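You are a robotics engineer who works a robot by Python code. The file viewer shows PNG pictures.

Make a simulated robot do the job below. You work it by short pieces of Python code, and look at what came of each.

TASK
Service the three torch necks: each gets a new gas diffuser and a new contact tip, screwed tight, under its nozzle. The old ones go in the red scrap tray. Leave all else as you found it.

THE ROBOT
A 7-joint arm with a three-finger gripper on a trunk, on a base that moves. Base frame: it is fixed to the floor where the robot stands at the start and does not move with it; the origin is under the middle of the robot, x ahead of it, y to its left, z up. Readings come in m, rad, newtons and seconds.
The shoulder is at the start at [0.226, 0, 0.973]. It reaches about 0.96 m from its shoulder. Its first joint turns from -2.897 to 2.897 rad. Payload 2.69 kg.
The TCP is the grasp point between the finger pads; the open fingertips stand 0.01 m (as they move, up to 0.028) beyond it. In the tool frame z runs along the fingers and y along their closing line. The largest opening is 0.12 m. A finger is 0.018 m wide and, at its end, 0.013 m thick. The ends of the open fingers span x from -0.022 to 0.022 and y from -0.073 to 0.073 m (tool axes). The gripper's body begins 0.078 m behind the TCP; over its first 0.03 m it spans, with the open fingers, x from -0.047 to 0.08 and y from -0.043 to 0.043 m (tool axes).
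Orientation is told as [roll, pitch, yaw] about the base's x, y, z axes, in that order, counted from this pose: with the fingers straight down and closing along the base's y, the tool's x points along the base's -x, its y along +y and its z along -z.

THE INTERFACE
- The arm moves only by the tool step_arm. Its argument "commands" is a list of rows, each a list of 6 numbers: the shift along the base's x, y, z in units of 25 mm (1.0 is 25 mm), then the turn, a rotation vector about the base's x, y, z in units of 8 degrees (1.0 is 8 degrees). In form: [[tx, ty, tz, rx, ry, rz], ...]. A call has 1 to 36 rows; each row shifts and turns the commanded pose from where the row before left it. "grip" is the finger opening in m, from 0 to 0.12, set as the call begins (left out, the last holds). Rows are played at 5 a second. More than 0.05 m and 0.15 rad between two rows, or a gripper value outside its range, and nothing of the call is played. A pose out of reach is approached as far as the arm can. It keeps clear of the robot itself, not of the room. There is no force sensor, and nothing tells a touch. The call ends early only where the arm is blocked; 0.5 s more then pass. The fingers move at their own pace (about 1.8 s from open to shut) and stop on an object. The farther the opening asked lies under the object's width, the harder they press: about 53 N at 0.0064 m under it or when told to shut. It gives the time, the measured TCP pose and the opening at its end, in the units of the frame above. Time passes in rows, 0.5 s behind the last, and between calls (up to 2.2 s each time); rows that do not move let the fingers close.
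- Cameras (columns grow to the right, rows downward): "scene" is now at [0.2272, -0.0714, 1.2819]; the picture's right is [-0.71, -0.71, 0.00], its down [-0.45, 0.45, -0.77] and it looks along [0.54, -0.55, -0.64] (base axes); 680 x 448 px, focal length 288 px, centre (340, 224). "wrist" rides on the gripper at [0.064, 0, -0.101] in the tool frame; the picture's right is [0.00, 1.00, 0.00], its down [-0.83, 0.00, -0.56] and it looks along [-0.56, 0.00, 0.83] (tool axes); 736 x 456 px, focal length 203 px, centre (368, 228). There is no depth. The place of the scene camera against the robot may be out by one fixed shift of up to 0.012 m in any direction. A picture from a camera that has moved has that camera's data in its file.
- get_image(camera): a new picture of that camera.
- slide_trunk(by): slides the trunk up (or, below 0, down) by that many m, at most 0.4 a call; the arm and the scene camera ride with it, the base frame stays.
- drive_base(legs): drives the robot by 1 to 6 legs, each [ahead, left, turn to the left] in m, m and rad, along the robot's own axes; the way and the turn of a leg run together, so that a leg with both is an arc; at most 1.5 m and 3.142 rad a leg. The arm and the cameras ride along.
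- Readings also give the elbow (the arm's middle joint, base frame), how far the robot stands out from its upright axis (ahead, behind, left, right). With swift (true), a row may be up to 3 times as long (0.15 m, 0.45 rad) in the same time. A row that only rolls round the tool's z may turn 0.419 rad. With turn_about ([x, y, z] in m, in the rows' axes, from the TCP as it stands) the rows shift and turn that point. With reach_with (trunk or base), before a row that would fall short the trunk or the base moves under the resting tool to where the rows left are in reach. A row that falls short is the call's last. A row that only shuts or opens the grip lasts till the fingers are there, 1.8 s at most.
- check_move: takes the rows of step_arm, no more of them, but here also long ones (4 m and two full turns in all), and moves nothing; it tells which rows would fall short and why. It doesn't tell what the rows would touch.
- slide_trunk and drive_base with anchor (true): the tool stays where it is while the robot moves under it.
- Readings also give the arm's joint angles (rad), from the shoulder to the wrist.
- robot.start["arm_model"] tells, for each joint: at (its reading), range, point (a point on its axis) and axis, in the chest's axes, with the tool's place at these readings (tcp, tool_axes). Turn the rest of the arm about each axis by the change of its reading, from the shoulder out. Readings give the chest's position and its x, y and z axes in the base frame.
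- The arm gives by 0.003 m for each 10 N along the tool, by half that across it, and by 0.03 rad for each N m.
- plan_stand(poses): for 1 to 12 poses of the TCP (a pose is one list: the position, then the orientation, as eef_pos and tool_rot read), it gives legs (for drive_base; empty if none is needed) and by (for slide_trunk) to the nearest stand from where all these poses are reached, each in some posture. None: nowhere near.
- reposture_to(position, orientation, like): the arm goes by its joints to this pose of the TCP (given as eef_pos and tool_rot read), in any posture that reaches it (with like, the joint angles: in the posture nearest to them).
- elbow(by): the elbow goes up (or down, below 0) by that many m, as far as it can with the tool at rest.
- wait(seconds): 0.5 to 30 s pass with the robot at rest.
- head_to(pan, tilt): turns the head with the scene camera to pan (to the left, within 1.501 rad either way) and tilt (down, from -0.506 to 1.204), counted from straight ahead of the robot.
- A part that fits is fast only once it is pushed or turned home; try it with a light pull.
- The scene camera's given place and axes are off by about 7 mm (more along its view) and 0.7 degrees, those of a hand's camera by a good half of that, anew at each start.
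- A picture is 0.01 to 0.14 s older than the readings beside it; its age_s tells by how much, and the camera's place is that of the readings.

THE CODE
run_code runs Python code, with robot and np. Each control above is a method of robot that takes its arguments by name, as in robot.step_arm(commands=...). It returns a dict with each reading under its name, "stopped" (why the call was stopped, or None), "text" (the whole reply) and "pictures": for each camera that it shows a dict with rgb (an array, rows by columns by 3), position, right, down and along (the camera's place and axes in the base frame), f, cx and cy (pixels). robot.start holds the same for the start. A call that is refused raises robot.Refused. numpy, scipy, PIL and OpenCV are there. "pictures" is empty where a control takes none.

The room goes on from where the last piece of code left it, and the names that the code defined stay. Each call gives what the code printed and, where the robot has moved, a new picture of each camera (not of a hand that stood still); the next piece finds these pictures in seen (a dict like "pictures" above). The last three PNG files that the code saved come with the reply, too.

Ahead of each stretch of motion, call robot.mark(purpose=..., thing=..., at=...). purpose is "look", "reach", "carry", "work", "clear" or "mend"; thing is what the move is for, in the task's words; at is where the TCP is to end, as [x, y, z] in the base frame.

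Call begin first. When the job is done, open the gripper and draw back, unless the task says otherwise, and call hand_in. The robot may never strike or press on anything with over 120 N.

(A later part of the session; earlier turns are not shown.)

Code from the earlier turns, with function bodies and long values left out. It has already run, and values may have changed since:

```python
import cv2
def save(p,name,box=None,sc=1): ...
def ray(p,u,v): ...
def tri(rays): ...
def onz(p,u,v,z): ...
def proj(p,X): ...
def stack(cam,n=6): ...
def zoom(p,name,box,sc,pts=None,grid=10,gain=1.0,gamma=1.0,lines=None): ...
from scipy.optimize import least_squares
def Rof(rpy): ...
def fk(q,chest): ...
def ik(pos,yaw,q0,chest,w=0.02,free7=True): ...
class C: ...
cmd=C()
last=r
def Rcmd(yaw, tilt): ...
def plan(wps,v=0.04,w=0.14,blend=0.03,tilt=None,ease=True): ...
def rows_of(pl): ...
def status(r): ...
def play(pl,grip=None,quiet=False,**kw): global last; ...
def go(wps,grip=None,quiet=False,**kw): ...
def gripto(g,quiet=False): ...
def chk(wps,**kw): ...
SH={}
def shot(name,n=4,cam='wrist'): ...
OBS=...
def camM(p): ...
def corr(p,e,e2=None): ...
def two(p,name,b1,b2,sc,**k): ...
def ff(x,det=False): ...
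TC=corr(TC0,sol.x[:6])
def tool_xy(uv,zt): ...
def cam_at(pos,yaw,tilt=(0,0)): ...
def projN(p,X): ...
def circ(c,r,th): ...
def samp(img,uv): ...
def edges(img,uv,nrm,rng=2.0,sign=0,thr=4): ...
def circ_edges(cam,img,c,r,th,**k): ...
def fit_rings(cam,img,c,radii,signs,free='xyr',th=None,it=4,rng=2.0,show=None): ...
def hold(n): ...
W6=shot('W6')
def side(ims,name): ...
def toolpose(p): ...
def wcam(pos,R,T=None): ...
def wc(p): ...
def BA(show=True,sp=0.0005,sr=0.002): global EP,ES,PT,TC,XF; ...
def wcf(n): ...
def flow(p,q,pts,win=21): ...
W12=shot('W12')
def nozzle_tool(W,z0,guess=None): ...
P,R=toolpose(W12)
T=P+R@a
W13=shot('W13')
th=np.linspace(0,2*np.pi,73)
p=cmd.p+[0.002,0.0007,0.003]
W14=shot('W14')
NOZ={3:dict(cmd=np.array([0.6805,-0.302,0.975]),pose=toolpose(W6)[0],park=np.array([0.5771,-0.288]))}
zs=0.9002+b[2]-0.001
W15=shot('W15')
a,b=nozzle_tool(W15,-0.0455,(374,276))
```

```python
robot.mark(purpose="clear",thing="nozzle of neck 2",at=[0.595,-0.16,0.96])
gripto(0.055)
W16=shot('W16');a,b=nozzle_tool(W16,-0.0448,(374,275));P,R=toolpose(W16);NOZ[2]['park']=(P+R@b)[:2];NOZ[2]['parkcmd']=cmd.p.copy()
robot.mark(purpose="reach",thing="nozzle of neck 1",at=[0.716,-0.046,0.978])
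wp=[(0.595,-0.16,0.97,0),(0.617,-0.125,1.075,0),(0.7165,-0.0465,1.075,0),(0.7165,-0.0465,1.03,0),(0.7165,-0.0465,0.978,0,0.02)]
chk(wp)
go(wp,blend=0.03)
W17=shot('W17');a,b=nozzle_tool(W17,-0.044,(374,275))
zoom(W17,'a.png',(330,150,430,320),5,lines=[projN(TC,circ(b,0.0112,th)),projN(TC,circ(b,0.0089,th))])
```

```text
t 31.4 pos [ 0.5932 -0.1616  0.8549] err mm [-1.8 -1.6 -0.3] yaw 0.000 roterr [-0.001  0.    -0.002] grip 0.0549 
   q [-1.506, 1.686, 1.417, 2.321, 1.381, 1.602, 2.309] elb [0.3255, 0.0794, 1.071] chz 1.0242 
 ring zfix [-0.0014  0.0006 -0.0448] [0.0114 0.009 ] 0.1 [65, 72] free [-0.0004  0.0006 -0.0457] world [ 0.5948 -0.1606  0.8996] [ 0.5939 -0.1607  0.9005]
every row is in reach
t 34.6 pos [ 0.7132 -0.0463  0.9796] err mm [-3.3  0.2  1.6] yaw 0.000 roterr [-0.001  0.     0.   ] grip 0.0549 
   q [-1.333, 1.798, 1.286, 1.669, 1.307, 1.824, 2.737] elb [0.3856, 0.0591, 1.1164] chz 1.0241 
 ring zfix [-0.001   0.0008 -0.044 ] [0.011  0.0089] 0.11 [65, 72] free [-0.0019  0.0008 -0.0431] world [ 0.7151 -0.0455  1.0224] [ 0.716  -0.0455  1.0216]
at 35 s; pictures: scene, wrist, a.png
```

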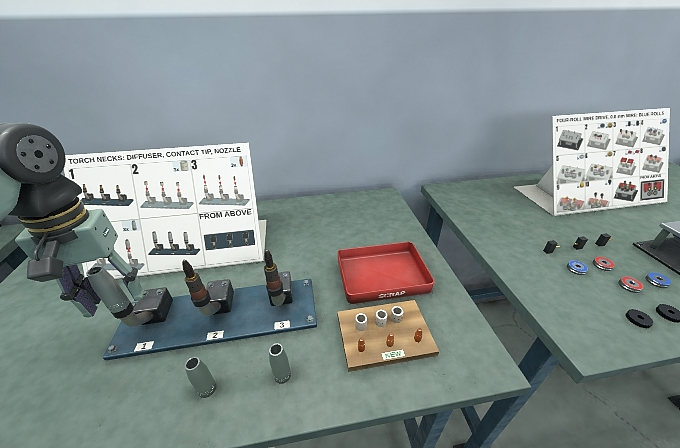

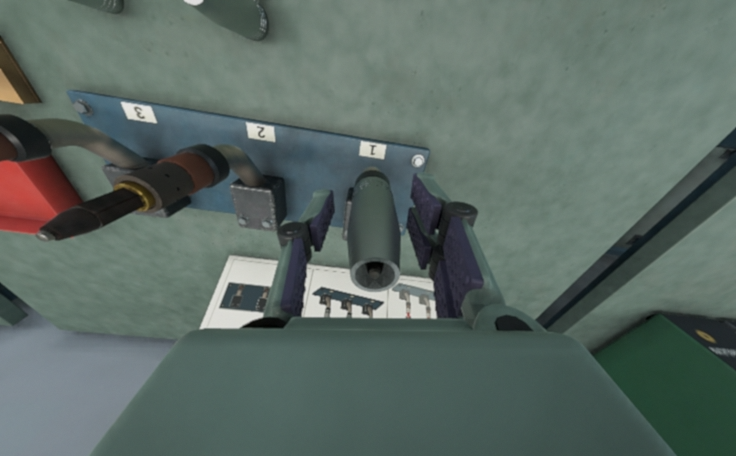

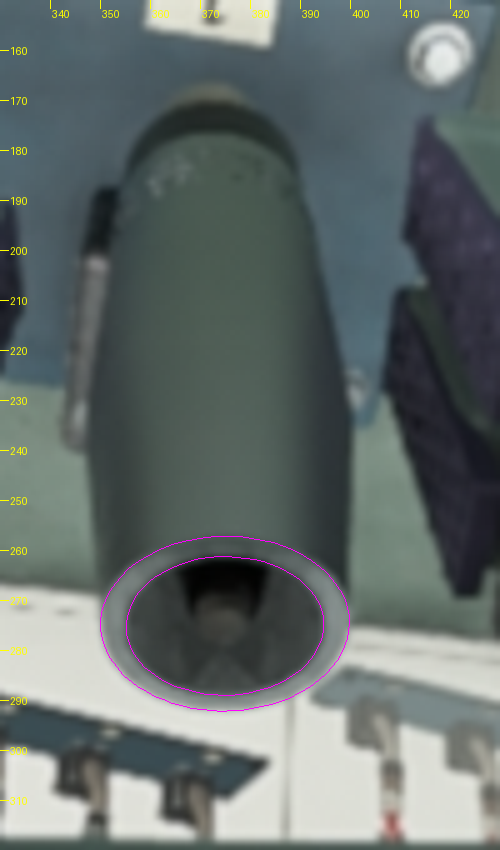

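```python
p=cmd.p+[0.001,0.0,0.0]
play([(p,0,cmd.tilt)]*4,grip=0.0)
W18=shot('W18');a,b=nozzle_tool(W18,-0.0435,(374,273))
NOZ[1]=dict(cmd=p.copy(),pose=toolpose(W18)[0],inh=b)
assert 0.027<last['grip_width']<0.031
robot.mark(purpose="work",thing="nozzle of neck 1",at=[p[0],p[1],1.105])
go([(p[0],p[1],0.992,0)],v=0.006)
assert last['eef_pos'][2]>0.987
robot.mark(purpose="carry",thing="nozzle of neck 1",at=[0.612,-0.04,0.856])
zs=0.9002+b[2]-0.0015
wp=[(p[0],p[1],1.02,0,0.02),(p[0],p[1],1.10,0,0.035),(0.612,-0.04,1.095,0),(0.612,-0.04,zs+0.012,0),(0.612,-0.04,zs,0,0.005)]
t=robot.check_move(commands=rows_of(plan(wp,blend=0.02)))['text'];print(t);assert t.startswith('every')
go(wp,blend=0.02)
W19=shot('W19');a,b=nozzle_tool(W19,-0.0435,(374,273))
```

```text
t 35.5 pos [ 0.7169 -0.0472  0.9776] err mm [-0.6 -0.7 -0.4] yaw 0.000 roterr [0.001 0.    0.   ] grip 0.029 
   q [-1.326, 1.798, 1.29, 1.66, 1.311, 1.822, 2.738] elb [0.3842, 0.0601, 1.1176] chz 1.0241 
 ring zfix [ 0.001   0.0005 -0.0435] [0.0112 0.009 ] 0.18 [70, 72] free [ 0.0011  0.0005 -0.0435] world [ 0.7158 -0.0469  1.0217] [ 0.7158 -0.0469  1.0217]
t 36.6 pos [ 0.7171 -0.0476  0.9903] err mm [-0.4 -1.1 -1.7] yaw 0.000 roterr [ 0.003  0.001 -0.   ] grip 0.029 
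   q [-1.323, 1.813, 1.276, 1.648, 1.299, 1.838, 2.74] elb [0.3867, 0.0561, 1.1204] chz 1.0241 
every row is in reach
t 39.8 pos [ 0.6101 -0.0416  0.8562] err mm [-1.9 -1.6  1. ] yaw 0.000 roterr [ 0.001 -0.001 -0.001] grip 0.029 
   q [-1.653, 1.656, 1.435, 2.1, 1.429, 1.644, 2.679] elb [0.2728, 0.0901, 1.0617] chz 1.0244 
 ring zfix [ 0.0009  0.001  -0.0435] [0.0113 0.0089] 0.1 [65, 72] free [ 0.0013  0.0009 -0.0439] world [ 0.6087 -0.0405  0.8999] [ 0.6084 -0.0406  0.9003]
at 40 s; pictures: scene, wrist
```

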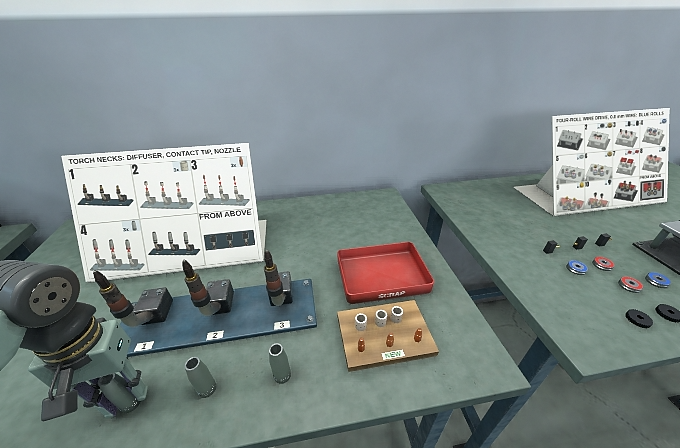

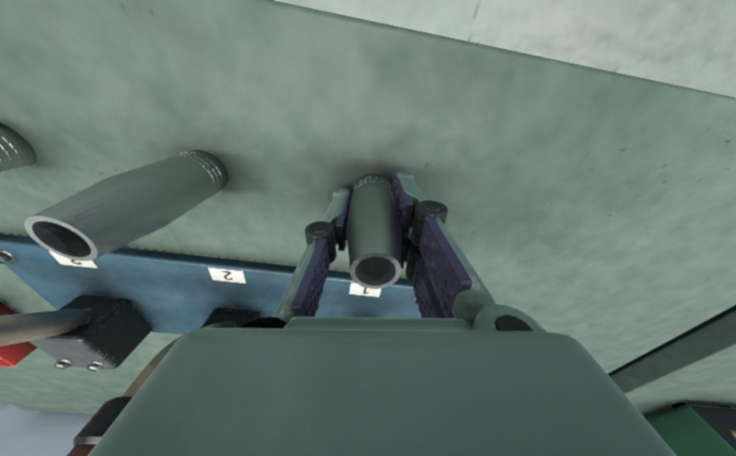

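```python
def axis_z(cam,uv,xy):
    x,res=tri([ray(cam,*uv),(np.r_[xy,0],np.array([0,0,1.]))]);return x,res[0]*2
c=wc(W13);N3=np.array([0.6800,-0.3040])
for nm,uv in dict(blob=(26,245),tiptop=(34,241.5),brass=(122,201.5),dtop=(130,197)).items(): print(nm,axis_z(c,uv,N3))
th=np.linspace(0,2*np.pi,73)
def ringlines(c,xy,rings): return [projN(c,circ(np.r_[xy,z],r,th)) for z,r in rings]
rings=[(1.0175,0.003),(1.004,0.006),(0.987,0.0078),(0.984,0.011),(0.959,0.011),(0.942,0.0122),(0.942,0.0148)]
zoom(W13,'a.png',(0,130,240,270),5.5,gamma=0.6,lines=ringlines(c,N3,rings))
c=wc(W17);N2=np.array([0.6983,-0.1750])
zoom(W17,'b.png',(20,130,260,270),5.5,gamma=0.6,lines=ringlines(c,N2,rings))
zoom(W17,'c.png',(20,130,260,270),5.5,gamma=0.6)
```

```text
blob (array([ 0.6789, -0.3044,  1.0236]), 0.0023044421239997556)
tiptop (array([ 0.6789, -0.3044,  1.0215]), 0.00229458566799498)
brass (array([ 0.6787, -0.3045,  0.9885]), 0.0027450941601551964)
dtop (array([ 0.6785, -0.3046,  0.9839]), 0.0031609469314036287)
at 40 s; pictures: a.png, b.png, c.png
```

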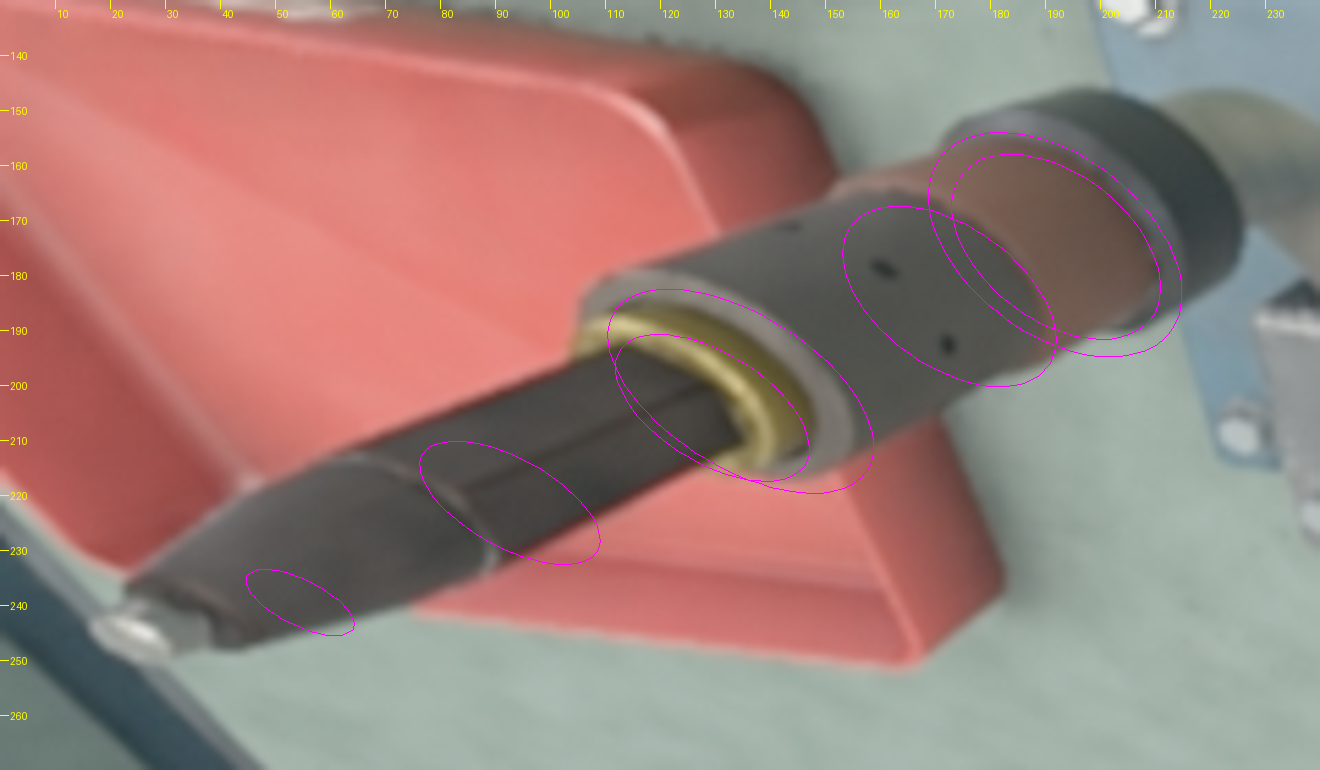

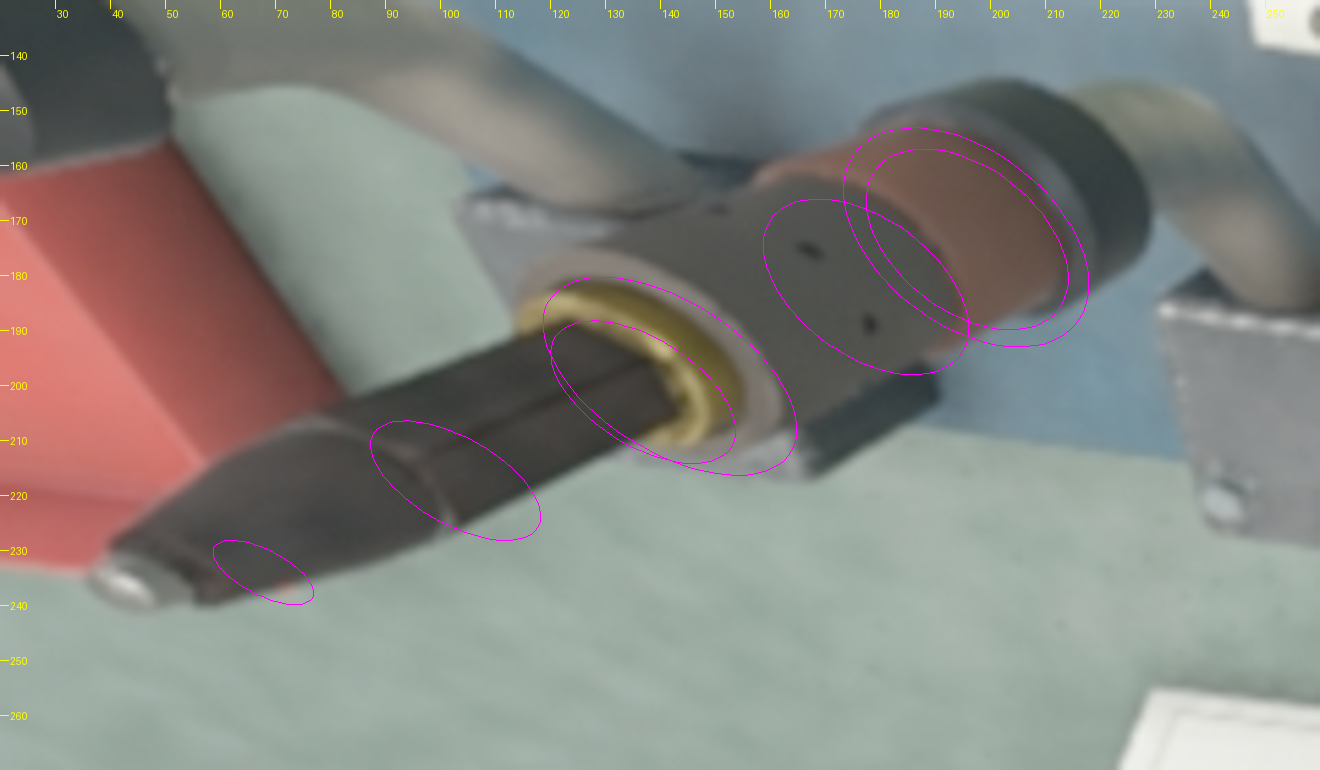

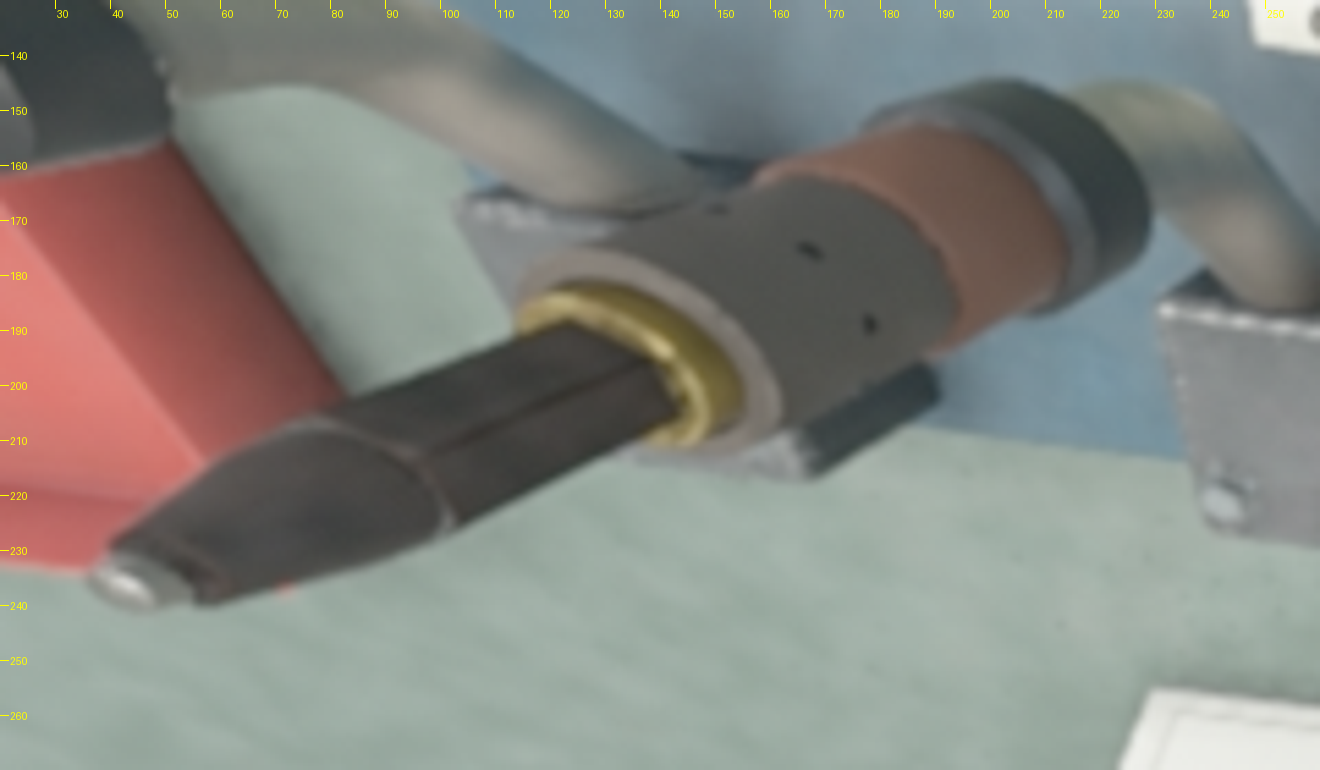

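```python
from scipy import ndimage as ndi
BY=-0.1385
def rect_patch(cam,img,c,hx,hy,res,yaw=0):
    xs=np.arange(-hx,hx+1e-9,res);ys=np.arange(-hy,hy+1e-9,res);A,B=np.meshgrid(xs,ys,indexing='ij')
    X=np.stack([c[0]+A*np.cos(yaw)-B*np.sin(yaw),c[1]+A*np.sin(yaw)+B*np.cos(yaw),c[2]+0*A],-1)
    uv=projN(cam,X).astype(np.float32)
    return cv2.remap(np.asarray(img,np.float32),uv[...,0]-.5,uv[...,1]-.5,cv2.INTER_CUBIC),X,uv
def label_obs(cam,img,c,area=None):
    if (c-cam['position'])@cam['along']<0.03: return None
    P,X,uv=rect_patch(cam,img,c,0.02,0.032,0.0002,BY)
    g=P.min(2);hi=np.percentile(g,92)
    if hi<170: return None
    m=ndi.binary_fill_holes(g>(hi+np.percentile(g,40))/2);lab,n=ndi.label(m);k=lab[m.shape[0]//2,m.shape[1]//2]
    if k==0: return None
    m=lab==k
    if m[0].any() or m[-1].any() or m[:,0].any() or m[:,-1].any(): return None
    if uv[m][:,0].min()<2 or uv[m][:,0].max()>734 or uv[m][:,1].min()<2: return None
    ar=m.sum()*0.04
    return tuple(proj(cam,X[m].mean(0))),ar
for n in [k for k in SH if k[0]=='W']:
    c=wc(SH[n]);out={}
    for l in('l1','l2','l3','NEW'):
        o=label_obs(c,SH[n]['rgb'],PT[l])
        if o: out[l]=(np.round(o[0],1).tolist(),round(o[1]),(np.array(o[0])-proj(c,PT[l])).round(1).tolist())
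    print(n,out)
```

```text
W3 {'l1': ([554.1, 214.9], 575, [-0.0, 0.6]), 'l2': ([495.1, 205.9], 480, [1.2, -0.0]), 'NEW': ([328.4, 122.8], 576, [0.2, 0.5])}
W4 {'l1': ([526.2, 157.5], 547, [0.4, -0.0]), 'l2': ([448.5, 144.9], 538, [0.4, -0.2]), 'l3': ([365.6, 131.7], 541, [0.0, 0.3])}
W2 {'l1': ([622.9, 311.9], 646, [0.7, -0.4]), 'l2': ([571.5, 306.6], 639, [0.6, -0.3])}
W5 {'l1': ([573.5, 181.6], 541, [0.6, -0.1]), 'l2': ([477.7, 166.7], 539, [0.6, -0.4]), 'l3': ([373.8, 150.8], 532, [0.4, -0.1])}
W6 {'l1': ([572.6, 181.7], 537, [-0.0, 0.0]), 'l2': ([476.7, 166.0], 534, [0.1, -0.2]), 'l3': ([372.5, 149.4], 534, [-0.1, 0.2])}
W7 {'l1': ([566.9, 178.8], 538, [0.1, 0.1]), 'l2': ([473.7, 163.5], 533, [0.5, -0.1]), 'l3': ([372.6, 147.3], 531, [0.3, 0.3])}
W8 {'l1': ([574.1, 294.1], 566, [0.9, 1.1]), 'NEW': ([96.2, 141.4], 528, [0.0, 0.4])}
W9 {'l1': ([594.0, 312.2], 560, [0.7, 0.6]), 'NEW': ([49.7, 147.1], 518, [3.2, 0.7])}
W10 {'l1': ([596.8, 315.2], 561, [1.6, 0.7])}
W11 {'l1': ([596.8, 315.1], 561, [1.6, 0.6])}
W12 {'l1': ([454.3, 153.4], 539, [0.1, 0.2]), 'l2': ([369.1, 139.5], 543, [-0.1, 0.1]), 'l3': ([278.1, 124.5], 532, [0.1, 0.3])}
W13 {'l1': ([477.2, 168.1], 536, [0.3, 0.3]), 'l2': ([373.0, 151.4], 538, [0.0, 0.1]), 'l3': ([259.3, 133.2], 531, [-0.3, 0.2])}
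W14 {'l1': ([475.8, 166.0], 536, [1.0, 0.1]), 'l2': ([372.5, 149.6], 536, [0.7, 0.0]), 'l3': ([260.3, 131.7], 526, [0.5, 0.1])}
W15 {'l3': ([217.2, 275.0], 552, [-0.6, 0.3])}
W16 {'l2': ([353.4, 291.6], 407, [-3.0, 1.7]), 'l3': ([216.5, 275.9], 552, [-0.2, 0.5])}
W17 {'l1': ([372.6, 150.2], 536, [0.6, -0.4]), 'l2': ([260.9, 132.1], 533, [-0.1, -0.6]), 'l3': ([139.2, 112.7], 534, [-0.0, -0.2])}
W18 {'l1': ([372.4, 147.9], 532, [-0.3, -0.3]), 'l2': ([259.9, 129.6], 530, [-0.9, -0.4]), 'l3': ([136.9, 109.8], 531, [-0.6, 0.1])}
W19 {'l2': ([227.4, 275.6], 557, [-1.1, 0.4])}
at 40 s; pictures: none, as the robot has not moved
```

```python
def add_labels(n,skip=()):
    c=wc(SH[n]);OBS.setdefault(n,{})
    for l in('l1','l2','l3','NEW'):
        o=label_obs(c,SH[n]['rgb'],PT[l])
        if o and 515<o[1]<590 and l not in skip: OBS[n][l]=o[0]
for n in('W3','W4','W5','W6','W8','W12','W13','W14','W17','W18'): add_labels(n)
def ring_obs(n,name,X,rad=(0.011,0.0088),signs=(0,1),guess=None):
    c=wc(SH[n])
    if guess is not None: X=onz(c,*guess,X[2])
    o=fit_rings(c,SH[n]['rgb'],X,rad,signs,rng=2.0);OBS[n][name]=tuple(proj(c,o[0]));print(n,name,o,np.round(OBS[n][name],1))
ring_obs('W4','n3',PT['n3'],signs=(-1,1));ring_obs('W5','n3',PT['n3'],guess=(379,278.2));ring_obs('W6','n3',PT['n3'],guess=(374,276))
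ring_obs('W4','n2',PT['n2'],signs=(-1,1));ring_obs('W4','n1',PT['n1'],signs=(-1,1))
ring_obs('W5','n2',PT['n2'],signs=(-1,1),guess=(652,307));ring_obs('W12','n2',PT['n2'],signs=(-1,1),guess=(366.5,204.5));ring_obs('W12','n1',PT['n1'],signs=(-1,1),guess=(538.5,228))
ring_obs('W13','n2',PT['n2'],guess=(376.3,282.5));ring_obs('W13','n1',PT['n1'],signs=(-1,1),guess=(653,313));ring_obs('W14','n2',PT['n2'],guess=(374,274))
ring_obs('W17','n1',PT['n1'],guess=(374.5,273.5));ring_obs('W18','n1',PT['n1'],guess=(374,271))
```

```text
W4 n3 (array([ 0.6778, -0.3042,  1.0244]), array([0.0109, 0.0084]), 0.09882539039505314, [71, 72]) [359.7 185.5]
W5 n3 (array([ 0.676 , -0.3037,  1.0244]), array([0.0104, 0.0095]), 0.3891798598147916, [30, 41]) [379.6 279.1]
W6 n3 (array([ 0.6774, -0.3041,  1.0244]), array([0.0107, 0.0085]), 0.1045827412759322, [66, 72]) [374.3 278.4]
W4 n2 (array([ 0.6961, -0.1743,  1.0232]), array([0.011 , 0.0084]), 0.10234281105900842, [71, 72]) [523.5 208.4]
W4 n1 (array([ 0.7137, -0.0457,  1.0236]), array([0.0109, 0.0082]), 0.19773534888306515, [69, 72]) [668.4 228.7]
W5 n2 (array([ 0.6965, -0.1734,  1.0232]), array([0.0111, 0.0086]), 0.1060962636884788, [54, 72]) [651.7 309.7]
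W12 n2 (array([ 0.6964, -0.1753,  1.0232]), array([0.0109, 0.0086]), 0.1048297184215447, [62, 72]) [366.5 205.7]
W12 n1 (array([ 0.714 , -0.0463,  1.0236]), array([0.0108, 0.0084]), 0.1011953715933242, [72, 72]) [539.8 229.7]
W13 n2 (array([ 0.6976, -0.1751,  1.0232]), array([0.011 , 0.0088]), 0.11042193782405023, [67, 72]) [376.  285.3]
W13 n1 (array([ 0.715 , -0.0445,  1.0236]), array([0.011 , 0.0086]), 0.10827902761639044, [64, 72]) [653.1 315.2]
W14 n2 (array([ 0.697 , -0.1743,  1.0232]), array([0.0109, 0.0088]), 0.1026115503721943, [68, 72]) [374.7 275.9]
W17 n1 (array([ 0.7139, -0.0456,  1.0236]), array([0.0108, 0.0087]), 0.10340615367873805, [65, 72]) [375.  275.9]
W18 n1 (array([ 0.7138, -0.0469,  1.0236]), array([0.0109, 0.0087]), 0.11328192191345157, [70, 72]) [374.6 271.9]
at 40 s; pictures: none, as the robot has not moved
```

```python
BA()
for n,k in(('W5','n3'),('W4','n3'),('W13','n2'),('W17','n1'),('W12','n2')):
    print(n,fit_rings(wcf(n),SH[n]['rgb'],PT[k],[0.0108,0.0086],[0,1] if n in('W5','W13','W17') else [-1,1],rng=1.5))
for n,k in(('W6','n3'),('W14','n2'),('W18','n1')):
    P,R=toolpose(SH[n]);print(n,'in hand',R.T@(PT[k]-P-EP[n][:3]))
rings=[(1.0215,0.003),(1.008,0.006),(0.989,0.0078),(0.985,0.011),(0.960,0.011),(0.942,0.0122),(0.942,0.0148)]
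zoom(W13,'a.png',(0,130,240,270),5.5,gamma=0.6,lines=ringlines(wcf('W13'),PT['n3'][:2],rings))
zoom(W17,'b.png',(20,130,260,270),5.5,gamma=0.6,lines=ringlines(wcf('W17'),PT['n2'][:2],rings))
```

```text
XF [-0.0028  0.0011 -0.007   0.0011  0.0012 -0.0132  0.0087  0.0131  0.0465
  0.0101  0.0256  0.0271  0.0007  0.0016  0.0001] sd [0.0002 0.0005 0.0011 0.0022 0.0016 0.001 ]
TC [ 0.0669 -0.0028 -0.1074] ES [ 0.0077  0.001   0.0043 -0.0063  0.0003  0.0104] rms 0.16006658911718538
{}
NEW [ 0.541  -0.4875  0.8353] [0.7 0.5 1.2]
bBL [ 0.6623 -0.4176  0.836 ] [0.8 0.5 1.3]
bBR [ 0.6394 -0.5874  0.8361] [0.8 0.6 1.4]
bFL [ 0.5436 -0.4012  0.8346] [0.7 0.4 1.3]
bFR [ 0.5206 -0.5721  0.8319] [0.9 0.5 1.4]
dA [ 0.6147 -0.4527  0.8605] [0.7 0.4 1.2]
dB [ 0.6104 -0.4938  0.8607] [0.7 0.5 1.2]
dC [ 0.6083 -0.5276  0.8607] [0.7 0.5 1.2]
l1 [ 0.7047 -0.0454  0.8316] [0.7 0.5 1.3]
l2 [ 0.6868 -0.1741  0.8317] [0.7 0.4 1.2]
l3 [ 0.6691 -0.303   0.8316] [0.7 0.4 1.3]
n1 [ 0.7133 -0.0465  1.0243] [0.7 0.4 1.2]
n2 [ 0.6957 -0.1751  1.0242] [0.6 0.3 1.1]
n3 [ 0.6782 -0.304   1.0233] [0.7 0.3 1.3]
scr [ 0.6653 -0.3601  0.8326] [0.7 0.4 1.4]
tA [ 0.569  -0.4356  0.8664] [0.7 0.4 1.2]
tB [ 0.5615 -0.4902  0.8664] [0.7 0.5 1.2]
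tC [ 0.5541 -0.5446  0.8666] [0.8 0.6 1.4]
W3 [-0.0002 -0.      0.0003 -0.0006  0.0011  0.0006]
W4 [ 0.0001  0.0001 -0.     -0.0005  0.0001 -0.0004]
S3 [ 0.0001 -0.0001 -0.0001 -0.0007  0.      0.0007]
S2 [-0.      0.      0.0001  0.0011  0.0001 -0.001 ]
W2 [ 0.0002  0.     -0.      0.0002 -0.0007 -0.0025]
W8 [-0.0001  0.0003 -0.0005 -0.0004  0.0003  0.0004]
W5 [ 0.0004 -0.0003  0.0004 -0.0002  0.0007  0.0007]
W6 [-0.0002  0.0002 -0.0001  0.0013 -0.001   0.0001]
W12 [-0.0002  0.0002  0.0002 -0.0004  0.0004  0.0004]
W13 [-0.0002  0.0002 -0.0003 -0.0002 -0.0002  0.0007]
W14 [-0.     -0.0006 -0.0001  0.0001  0.0001  0.0003]
W17 [ 0.0002 -0.0007  0.      0.0006 -0.0004  0.    ]
W18 [ 0.0001  0.0005  0.0001 -0.0002  0.     -0.0004]
W5 (array([ 0.6793, -0.3041,  1.0233]), array([0.011 , 0.0087]), 0.10457864470678788, [67, 72])
W4 (array([ 0.6783, -0.3041,  1.0233]), array([0.011 , 0.0085]), 0.10059661486781947, [71, 72])
W13 (array([ 0.6957, -0.1751,  1.0242]), array([0.0108, 0.0086]), 0.10618283983282814, [67, 72])
W17 (array([ 0.7133, -0.0465,  1.0243]), array([0.0107, 0.0086]), 0.10161651126199236, [65, 72])
W12 (array([ 0.6957, -0.1751,  1.0242]), array([0.0108, 0.0086]), 0.10404436662448627, [62, 72])
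W6 in hand [ 0.0019  0.0002 -0.048 ]
W14 in hand [ 0.0018  0.0004 -0.0466]
W18 in hand [ 0.0037  0.0004 -0.046 ]
at 40 s; pictures: a.png, b.png
```

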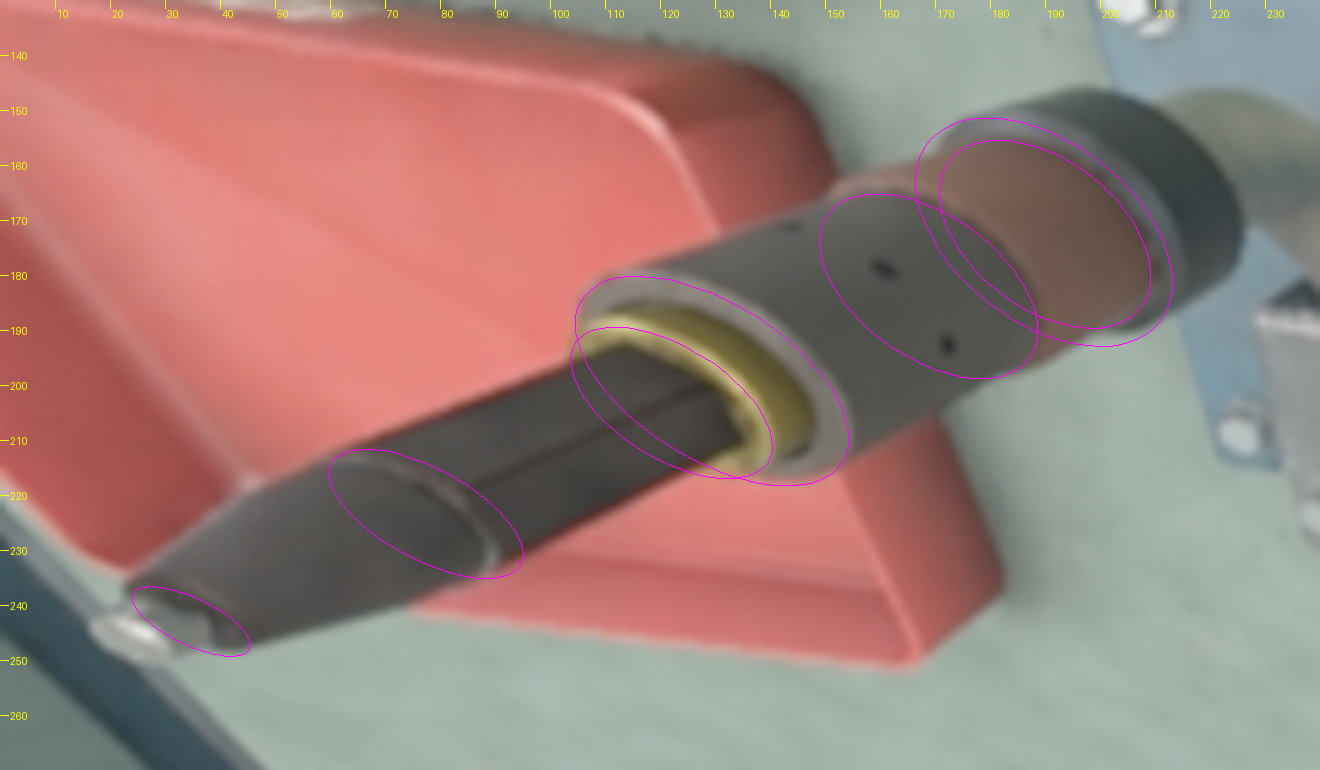

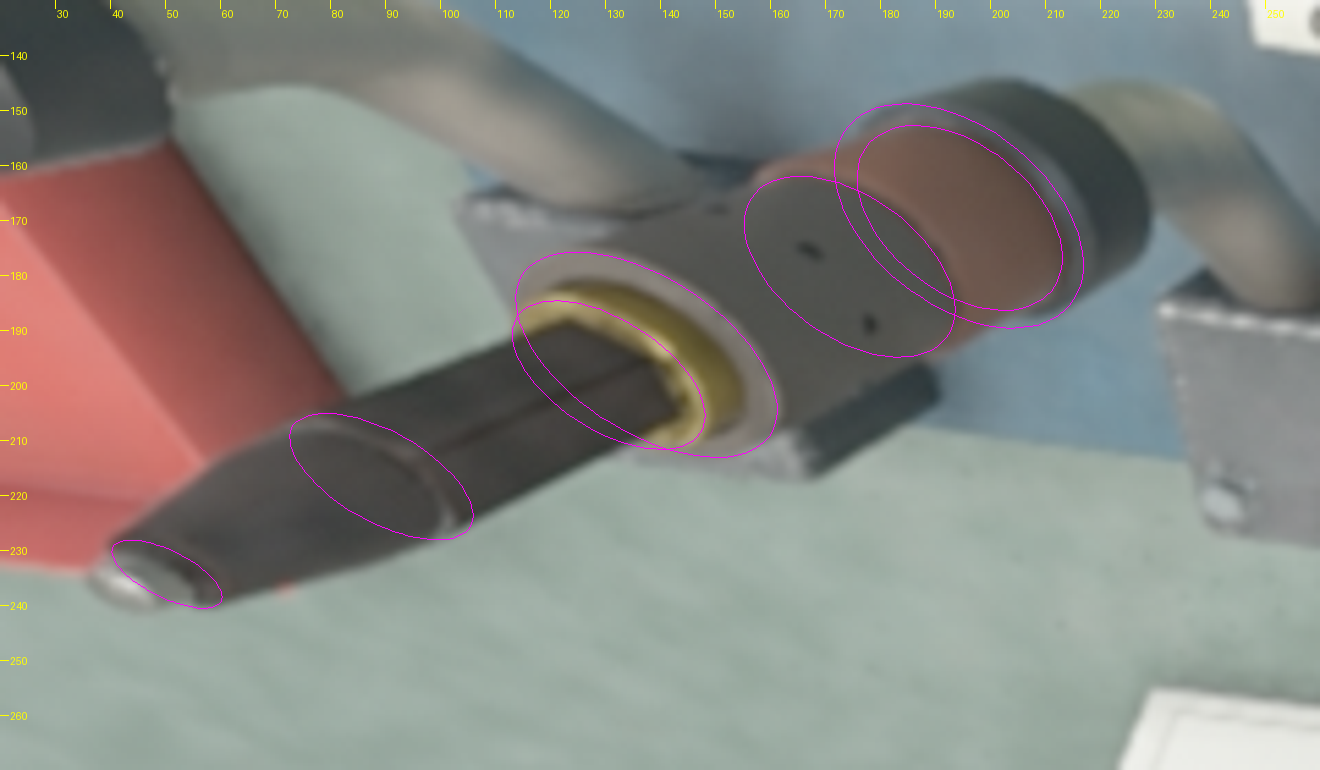

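```python
OBS['W5']['n3']=tuple(proj(wcf('W5'),[0.6793,-0.3041,1.0233]));BA(show=False);print(PT['n1'],PT['n2'],PT['n3'])
for n,k,uvs in(('W13','n3',[(112.5,192.5),(128.5,199),(135,210.5)]),('W17','n2',[(123,188.3),(138.5,196),(144.5,205)])):
    for uv in uvs:
        d=onz(wcf(n),*uv,0.9885)[:2]-PT[k][:2];print(n,np.linalg.norm(d).round(4),np.degrees(np.arctan2(d[1],d[0])).round(1))
RN=[0.0108,0.0086]
def nozzle_tool(W,z0,guess=None):
    c0=[0,0,z0] if guess is None else onz(TC,*guess,z0)
    a=fit_rings(TC,W['rgb'],c0,RN,[0,1],free='xyr',rng=3)
    b=fit_rings(TC,W['rgb'],a[0],RN,[0,1],free='xyz',rng=1.5)
    P,R=toolpose(W);print(' ring zfix',a[0],a[1],round(a[2],2),a[3],'free',b[0],'world',P+R@a[0],P+R@b[0]);return a[0],b[0]
robot.mark(purpose="clear",thing="nozzle of neck 1",at=[0.612,-0.04,0.96])
gripto(0.055)
W20=shot('W20');a,b=nozzle_tool(W20,-0.046,(374.5,272));P,R=toolpose(W20);NOZ[1]['park']=(P+R@b)[:2];NOZ[1]['parkcmd']=cmd.p.copy()
robot.mark(purpose="reach",thing="old contact tip of neck 1",at=[0.714,-0.046,1.019])
wp=[(0.612,-0.04,0.97,0),(0.62,-0.04,1.075,0),(0.7145,-0.046,1.075,0),(0.7145,-0.046,1.05,0,0.025),(0.7145,-0.046,1.022,0,0.015)]
pl=plan(wp,blend=0.025)
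play(pl,quiet=False)
W21=shot('W21');print(toolpose(W21)[0])
zoom(W21,'a.png',(335,150,410,235),12,gamma=0.55)
```

```text
XF [-0.0028  0.0011 -0.0069  0.001   0.0013 -0.0131  0.0087  0.0131  0.0465
  0.0101  0.0256  0.0272  0.0007  0.0016  0.0001] sd [0.0002 0.0005 0.0011 0.0022 0.0016 0.001 ]
TC [ 0.0669 -0.0028 -0.1074] ES [ 0.0077  0.0002  0.0043 -0.0074  0.0002  0.0102] rms 0.14772969955324394
{}
[ 0.7133 -0.0465  1.0243] [ 0.6957 -0.1751  1.0241] [ 0.6778 -0.3041  1.0243]
W13 0.0058 -167.1
W13 0.0049 116.8
W13 0.0056 39.2
W17 0.0057 -169.9
W17 0.0046 108.0
W17 0.0058 48.5
t 40.8 pos [ 0.6115 -0.0411  0.854 ] err mm [-0.5 -1.1 -1.2] yaw 0.000 roterr [ 0.003 -0.001 -0.001] grip 0.0547 
   q [-1.651, 1.655, 1.438, 2.101, 1.433, 1.641, 2.677] elb [0.2752, 0.0876, 1.0598] chz 1.0241 
 ring zfix [ 0.0023  0.0009 -0.046 ] [0.0111 0.0089] 0.1 [64, 72] free [ 0.004   0.0008 -0.0476] world [ 0.6088 -0.0405  0.9002] [ 0.6071 -0.0406  0.9018]
t 43.6 pos [ 0.7135 -0.0481  1.0193] err mm [-1.  -2.1 -2.7] yaw 0.000 roterr [ 0.003  0.001 -0.   ] grip 0.0547 
   q [-1.332, 1.895, 1.281, 1.609, 1.223, 1.833, 2.766] elb [0.3804, 0.0499, 1.1513] chz 1.0262 
[ 0.7136 -0.0475  1.0192]
at 44 s; pictures: scene, wrist, a.png
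```

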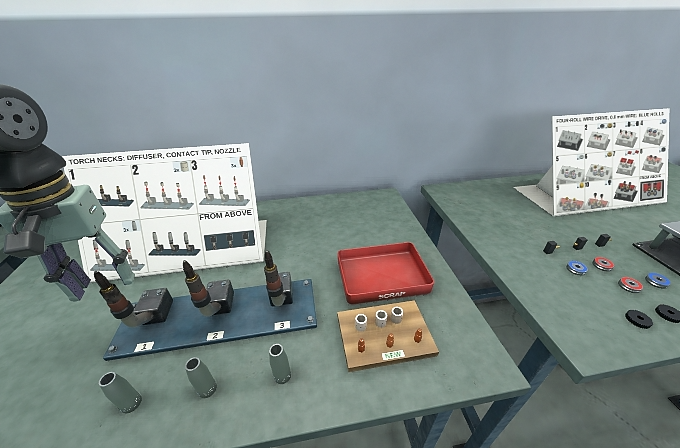

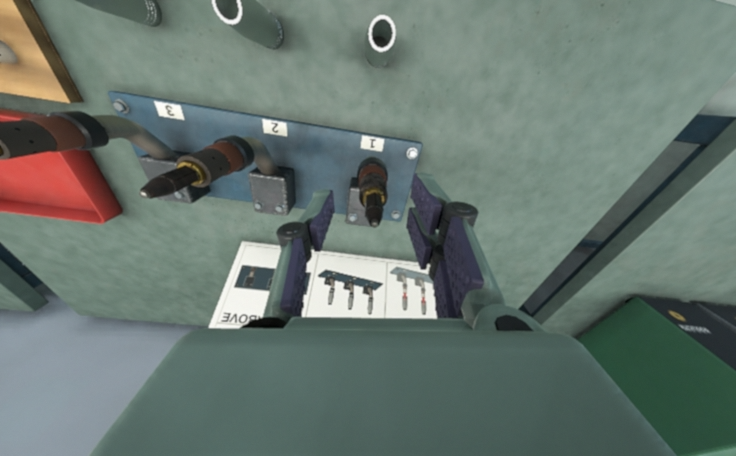

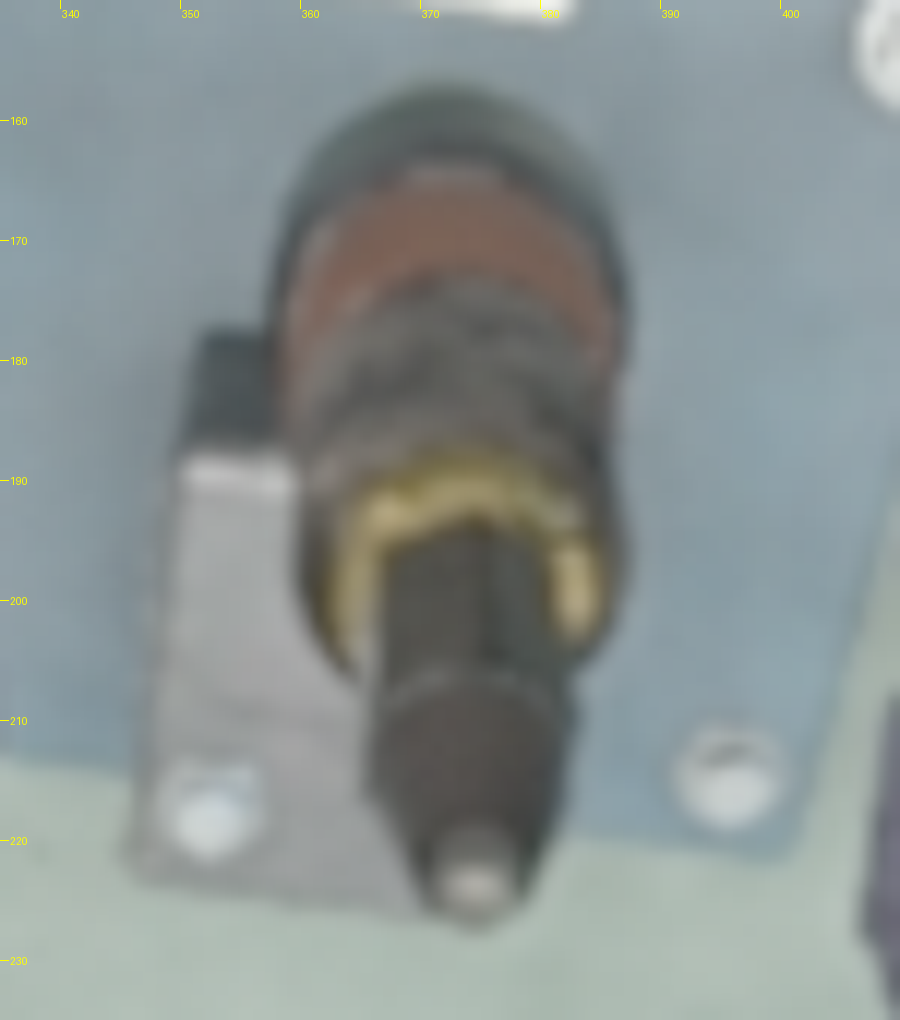

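```python
NECK={1:PT['n1'][:2].copy(),2:PT['n2'][:2].copy(),3:PT['n3'][:2].copy()}
def fit_axis(cam,img,xy,rings,dz=0.0,freez=False,it=3,rng=2.0,sz=0.001,draw=None):
    """rings: (z,r,half arc about the side facing the camera, sign)"""
    x=np.r_[xy,dz];a0=np.arctan2(*(cam['position'][:2]-xy)[::-1])
    for i in range(it):
        E=[circ_edges(cam,img,np.r_[x[:2],z+x[2]],r,a0+np.linspace(-h,h,int(h*14)),rng=rng if i<2 else 1.2,sign=sg,thr=2.5) for z,r,h,sg in rings]
        def f(x): return np.concatenate([((projN(cam,circ(np.r_[x[:2],z+x[2]],r,t))-e)*n).sum(1) for (z,r,h,sg),(e,n,t) in zip(rings,E)]+[[(x[2]-dz)/(sz if freez else 1e-6)*0.3]])
        so=least_squares(f,x,loss='soft_l1',f_scale=0.25,x_scale=0.001);x=so.x
    k=0;per=[]
    for e,n,t in E: per.append((len(e),round(float(np.median(so.fun[k:k+len(e)])),2) if len(e) else None));k+=len(e)
    L=[projN(cam,circ(np.r_[x[:2],z+x[2]],r,a0+np.linspace(-h,h,40))) for z,r,h,sg in rings]
    return x,per,L
# refine ring heights and radii on the two side views
for n,k in(('W13',3),('W17',2)):
    c=wcf(n);a0=np.arctan2(*(c['position'][:2]-NECK[k])[::-1])
    for z,r,h in[(0.9885,0.0080,1.5),(0.985,0.011,1.5),(0.960,0.011,1.1),(0.9405,0.0122,1.1),(0.9405,0.0148,1.2),(0.928,0.0148,1.2)]:
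        x=np.array([z,r])
        for i in range(3):
            e,nn,t=circ_edges(c,SH[n]['rgb'],np.r_[NECK[k],x[0]],x[1],a0+np.linspace(-h,h,30),rng=1.6,thr=2)
            so=least_squares(lambda y:np.r_[((projN(c,circ(np.r_[NECK[k],y[0]],y[1],t))-e)*nn).sum(1),(y[1]-r)/0.001],x,loss='soft_l1',f_scale=.25,x_scale=.001);x=so.x
        print(n,(z,r),x,len(e),np.median(np.abs(so.fun)).round(2))
add_labels('W21');print(OBS['W21']);BA(show=False);print(EP['W21'])
c=wcf('W21');R_OLD=[(0.9885,0.008,1.7,-1),(0.960,0.011,1.0,0),(0.9405,0.0122,0.9,0),(0.928,0.0148,1.0,0)]
x,per,L=fit_axis(c,W21['rgb'],NECK[1],R_OLD);print(x,per,NECK[1])
zoom(W21,'a.png',(335,150,410,235),12,gamma=0.55,lines=L+ringlines(c,x[:2],[(1.0215,0.003)]))
P,R=toolpose(W21);print('tool',P+EP['W21'][:3],'tip in tool',R.T@(np.r_[x[:2],0.998]-P-EP['W21'][:3]))
```

```text
W13 (0.9885, 0.008) [0.9886 0.0081] 29 0.1
W13 (0.985, 0.011) [0.9843 0.0112] 29 0.08
W13 (0.96, 0.011) [0.959  0.0112] 30 0.11
W13 (0.9405, 0.0122) [0.9404 0.0121] 30 0.3
W13 (0.9405, 0.0148) [0.9393 0.0151] 26 0.1
W13 (0.928, 0.0148) [0.9253 0.0147] 30 0.11
W17 (0.9885, 0.008) [0.9886 0.008 ] 30 0.2
W17 (0.985, 0.011) [0.9845 0.011 ] 30 0.12
W17 (0.96, 0.011) [0.959  0.0109] 30 0.1
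W17 (0.9405, 0.0122) [0.9405 0.0123] 30 0.3
W17 (0.9405, 0.0148) [0.9395 0.0151] 24 0.08
W17 (0.928, 0.0148) [0.9254 0.0146] 30 0.09
{'l1': (np.float64(372.33524350599976), np.float64(143.6059770934125)), 'l2': (np.float64(274.93584783206114), np.float64(127.6802686295287)), 'l3': (np.float64(169.60682335893242), np.float64(110.61877032703026))}
XF [-0.0028  0.0011 -0.0069  0.001   0.0012 -0.0132  0.0087  0.0131  0.0465
  0.0101  0.0256  0.0272  0.0007  0.0016  0.0001] sd [0.0002 0.0005 0.0011 0.0021 0.0016 0.001 ]
TC [ 0.0669 -0.0028 -0.1074] ES [ 0.0078  0.0002  0.0043 -0.0074  0.0002  0.0101] rms 0.14553384144115156
{}
[ 0.     -0.0001  0.0001 -0.0004 -0.0001 -0.    ]
[ 0.713  -0.0464  0.    ] [(21, 0.09), (14, -0.19), (12, -0.36), (14, -0.02)] [ 0.7133 -0.0465]
tool [ 0.7136 -0.0476  1.0193] tip in tool [0.0006 0.0012 0.0213]
at 44 s; pictures: a.png
```

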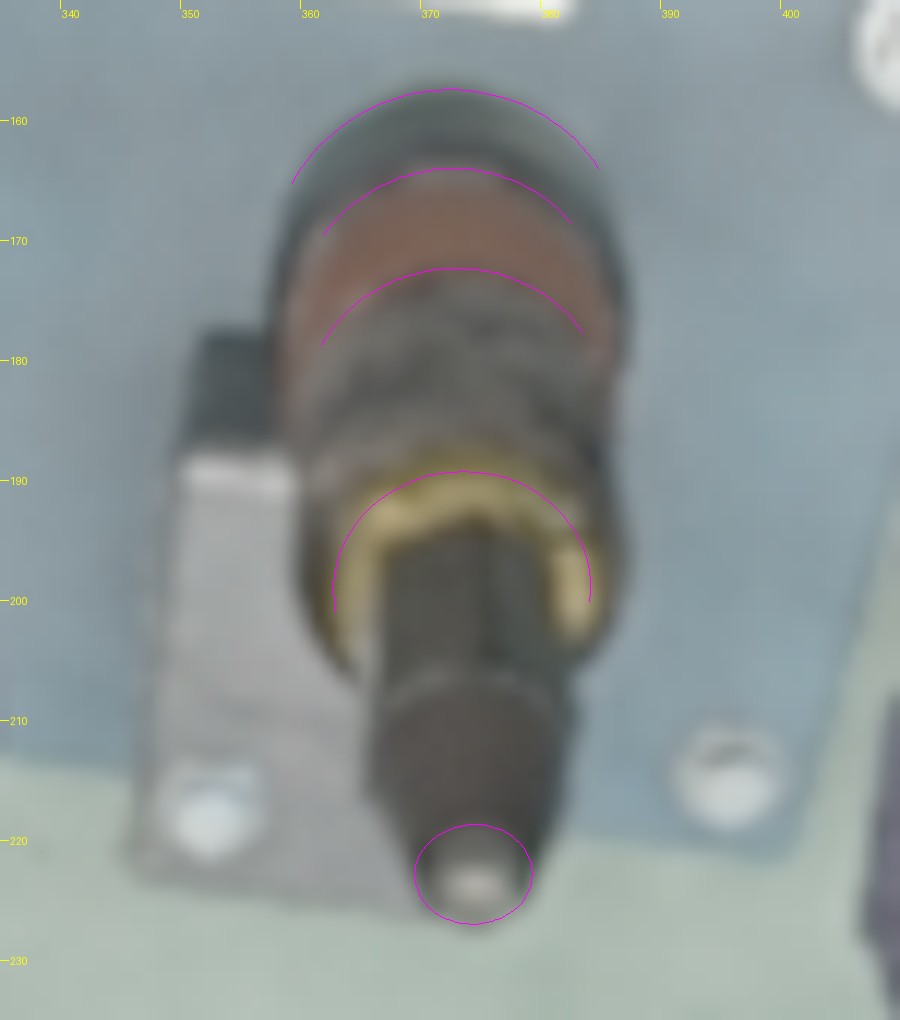

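```python
R_OLD=[(0.9885,0.008,1.7,-1),(0.959,0.011,1.0,0),(0.9405,0.0122,0.9,0),(0.9254,0.0147,1.0,0)]
p=cmd.p+[-0.0005,0,0]
play([(p,-0.138,cmd.tilt)]*5,grip=0.0)
W22=shot('W22');print(toolpose(W22)[0])
zoom(W22,'a.png',(320,150,430,260),9,gamma=0.55)
```

```text
t 44.7 pos [ 0.7136 -0.0475  1.0201] err mm [-0.4 -1.5 -1.9] yaw -0.138 roterr [ 0.003 -0.002 -0.004] grip 0.0112 
   q [-1.326, 1.881, 1.267, 1.609, 1.239, 1.847, 2.902] elb [0.3837, 0.0481, 1.1478] chz 1.0262 
[ 0.7139 -0.0474  1.0203]
at 45 s; pictures: scene, wrist, a.png
```

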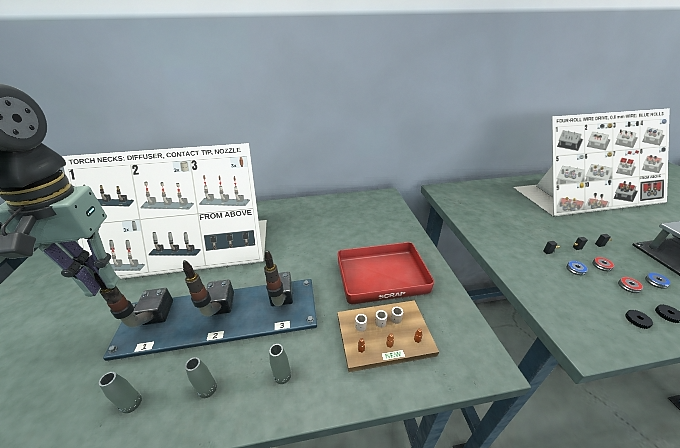

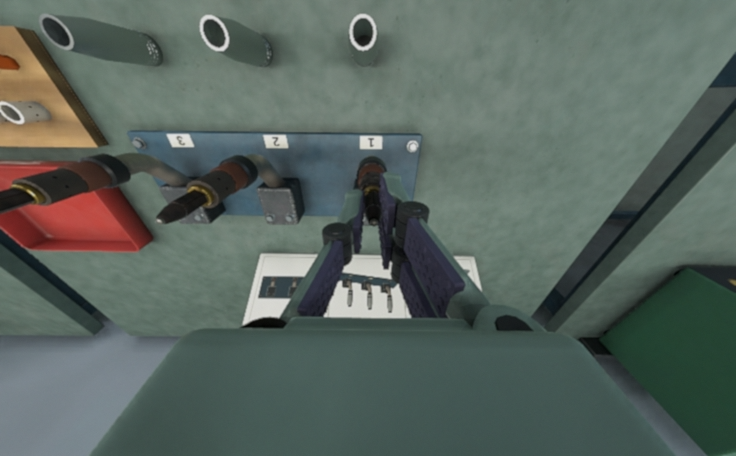

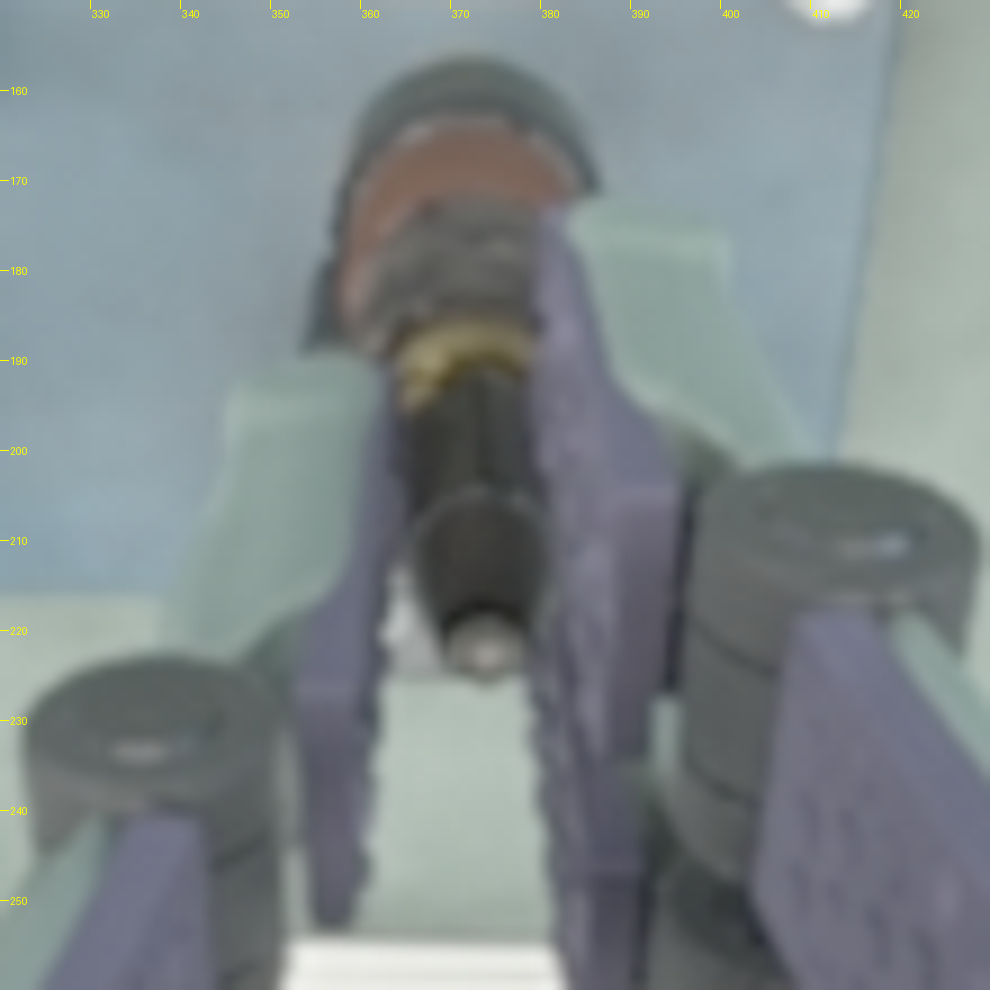

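```python
def roll_plan(y1,w=0.4,p1=None):
    d=y1-cmd.yaw;n=int(np.ceil(abs(d)/w+0.5));ws=np.ones(n)
    if n>=3: ws[0]=ws[-1]=0.75
    ys=cmd.yaw+d*np.cumsum(ws)/ws.sum()
    p1=cmd.p if p1 is None else np.array(p1)
    return [(cmd.p+(p1-cmd.p)*(y-cmd.yaw)/d,y,cmd.tilt.copy()) for y in ys]
robot.mark(purpose="work",thing="old contact tip of neck 1",at=list(cmd.p))
play(roll_plan(0.65,w=0.2))
W23=shot('W23');print(toolpose(W23)[0])
zoom(W23,'a.png',(320,150,430,260),9,gamma=0.55)
```

```text
t 46.2 pos [ 0.7137 -0.0472  1.0201] err mm [-0.3 -1.2 -1.9] yaw 0.650 roterr [-0.002 -0.005 -0.   ] grip 0.0109 
   q [-1.354, 1.967, 1.34, 1.609, 1.161, 1.763, 2.143] elb [0.3724, 0.0426, 1.1726] chz 1.0251 
[ 0.7142 -0.0472  1.0207]
at 46 s; pictures: scene, wrist, a.png
```

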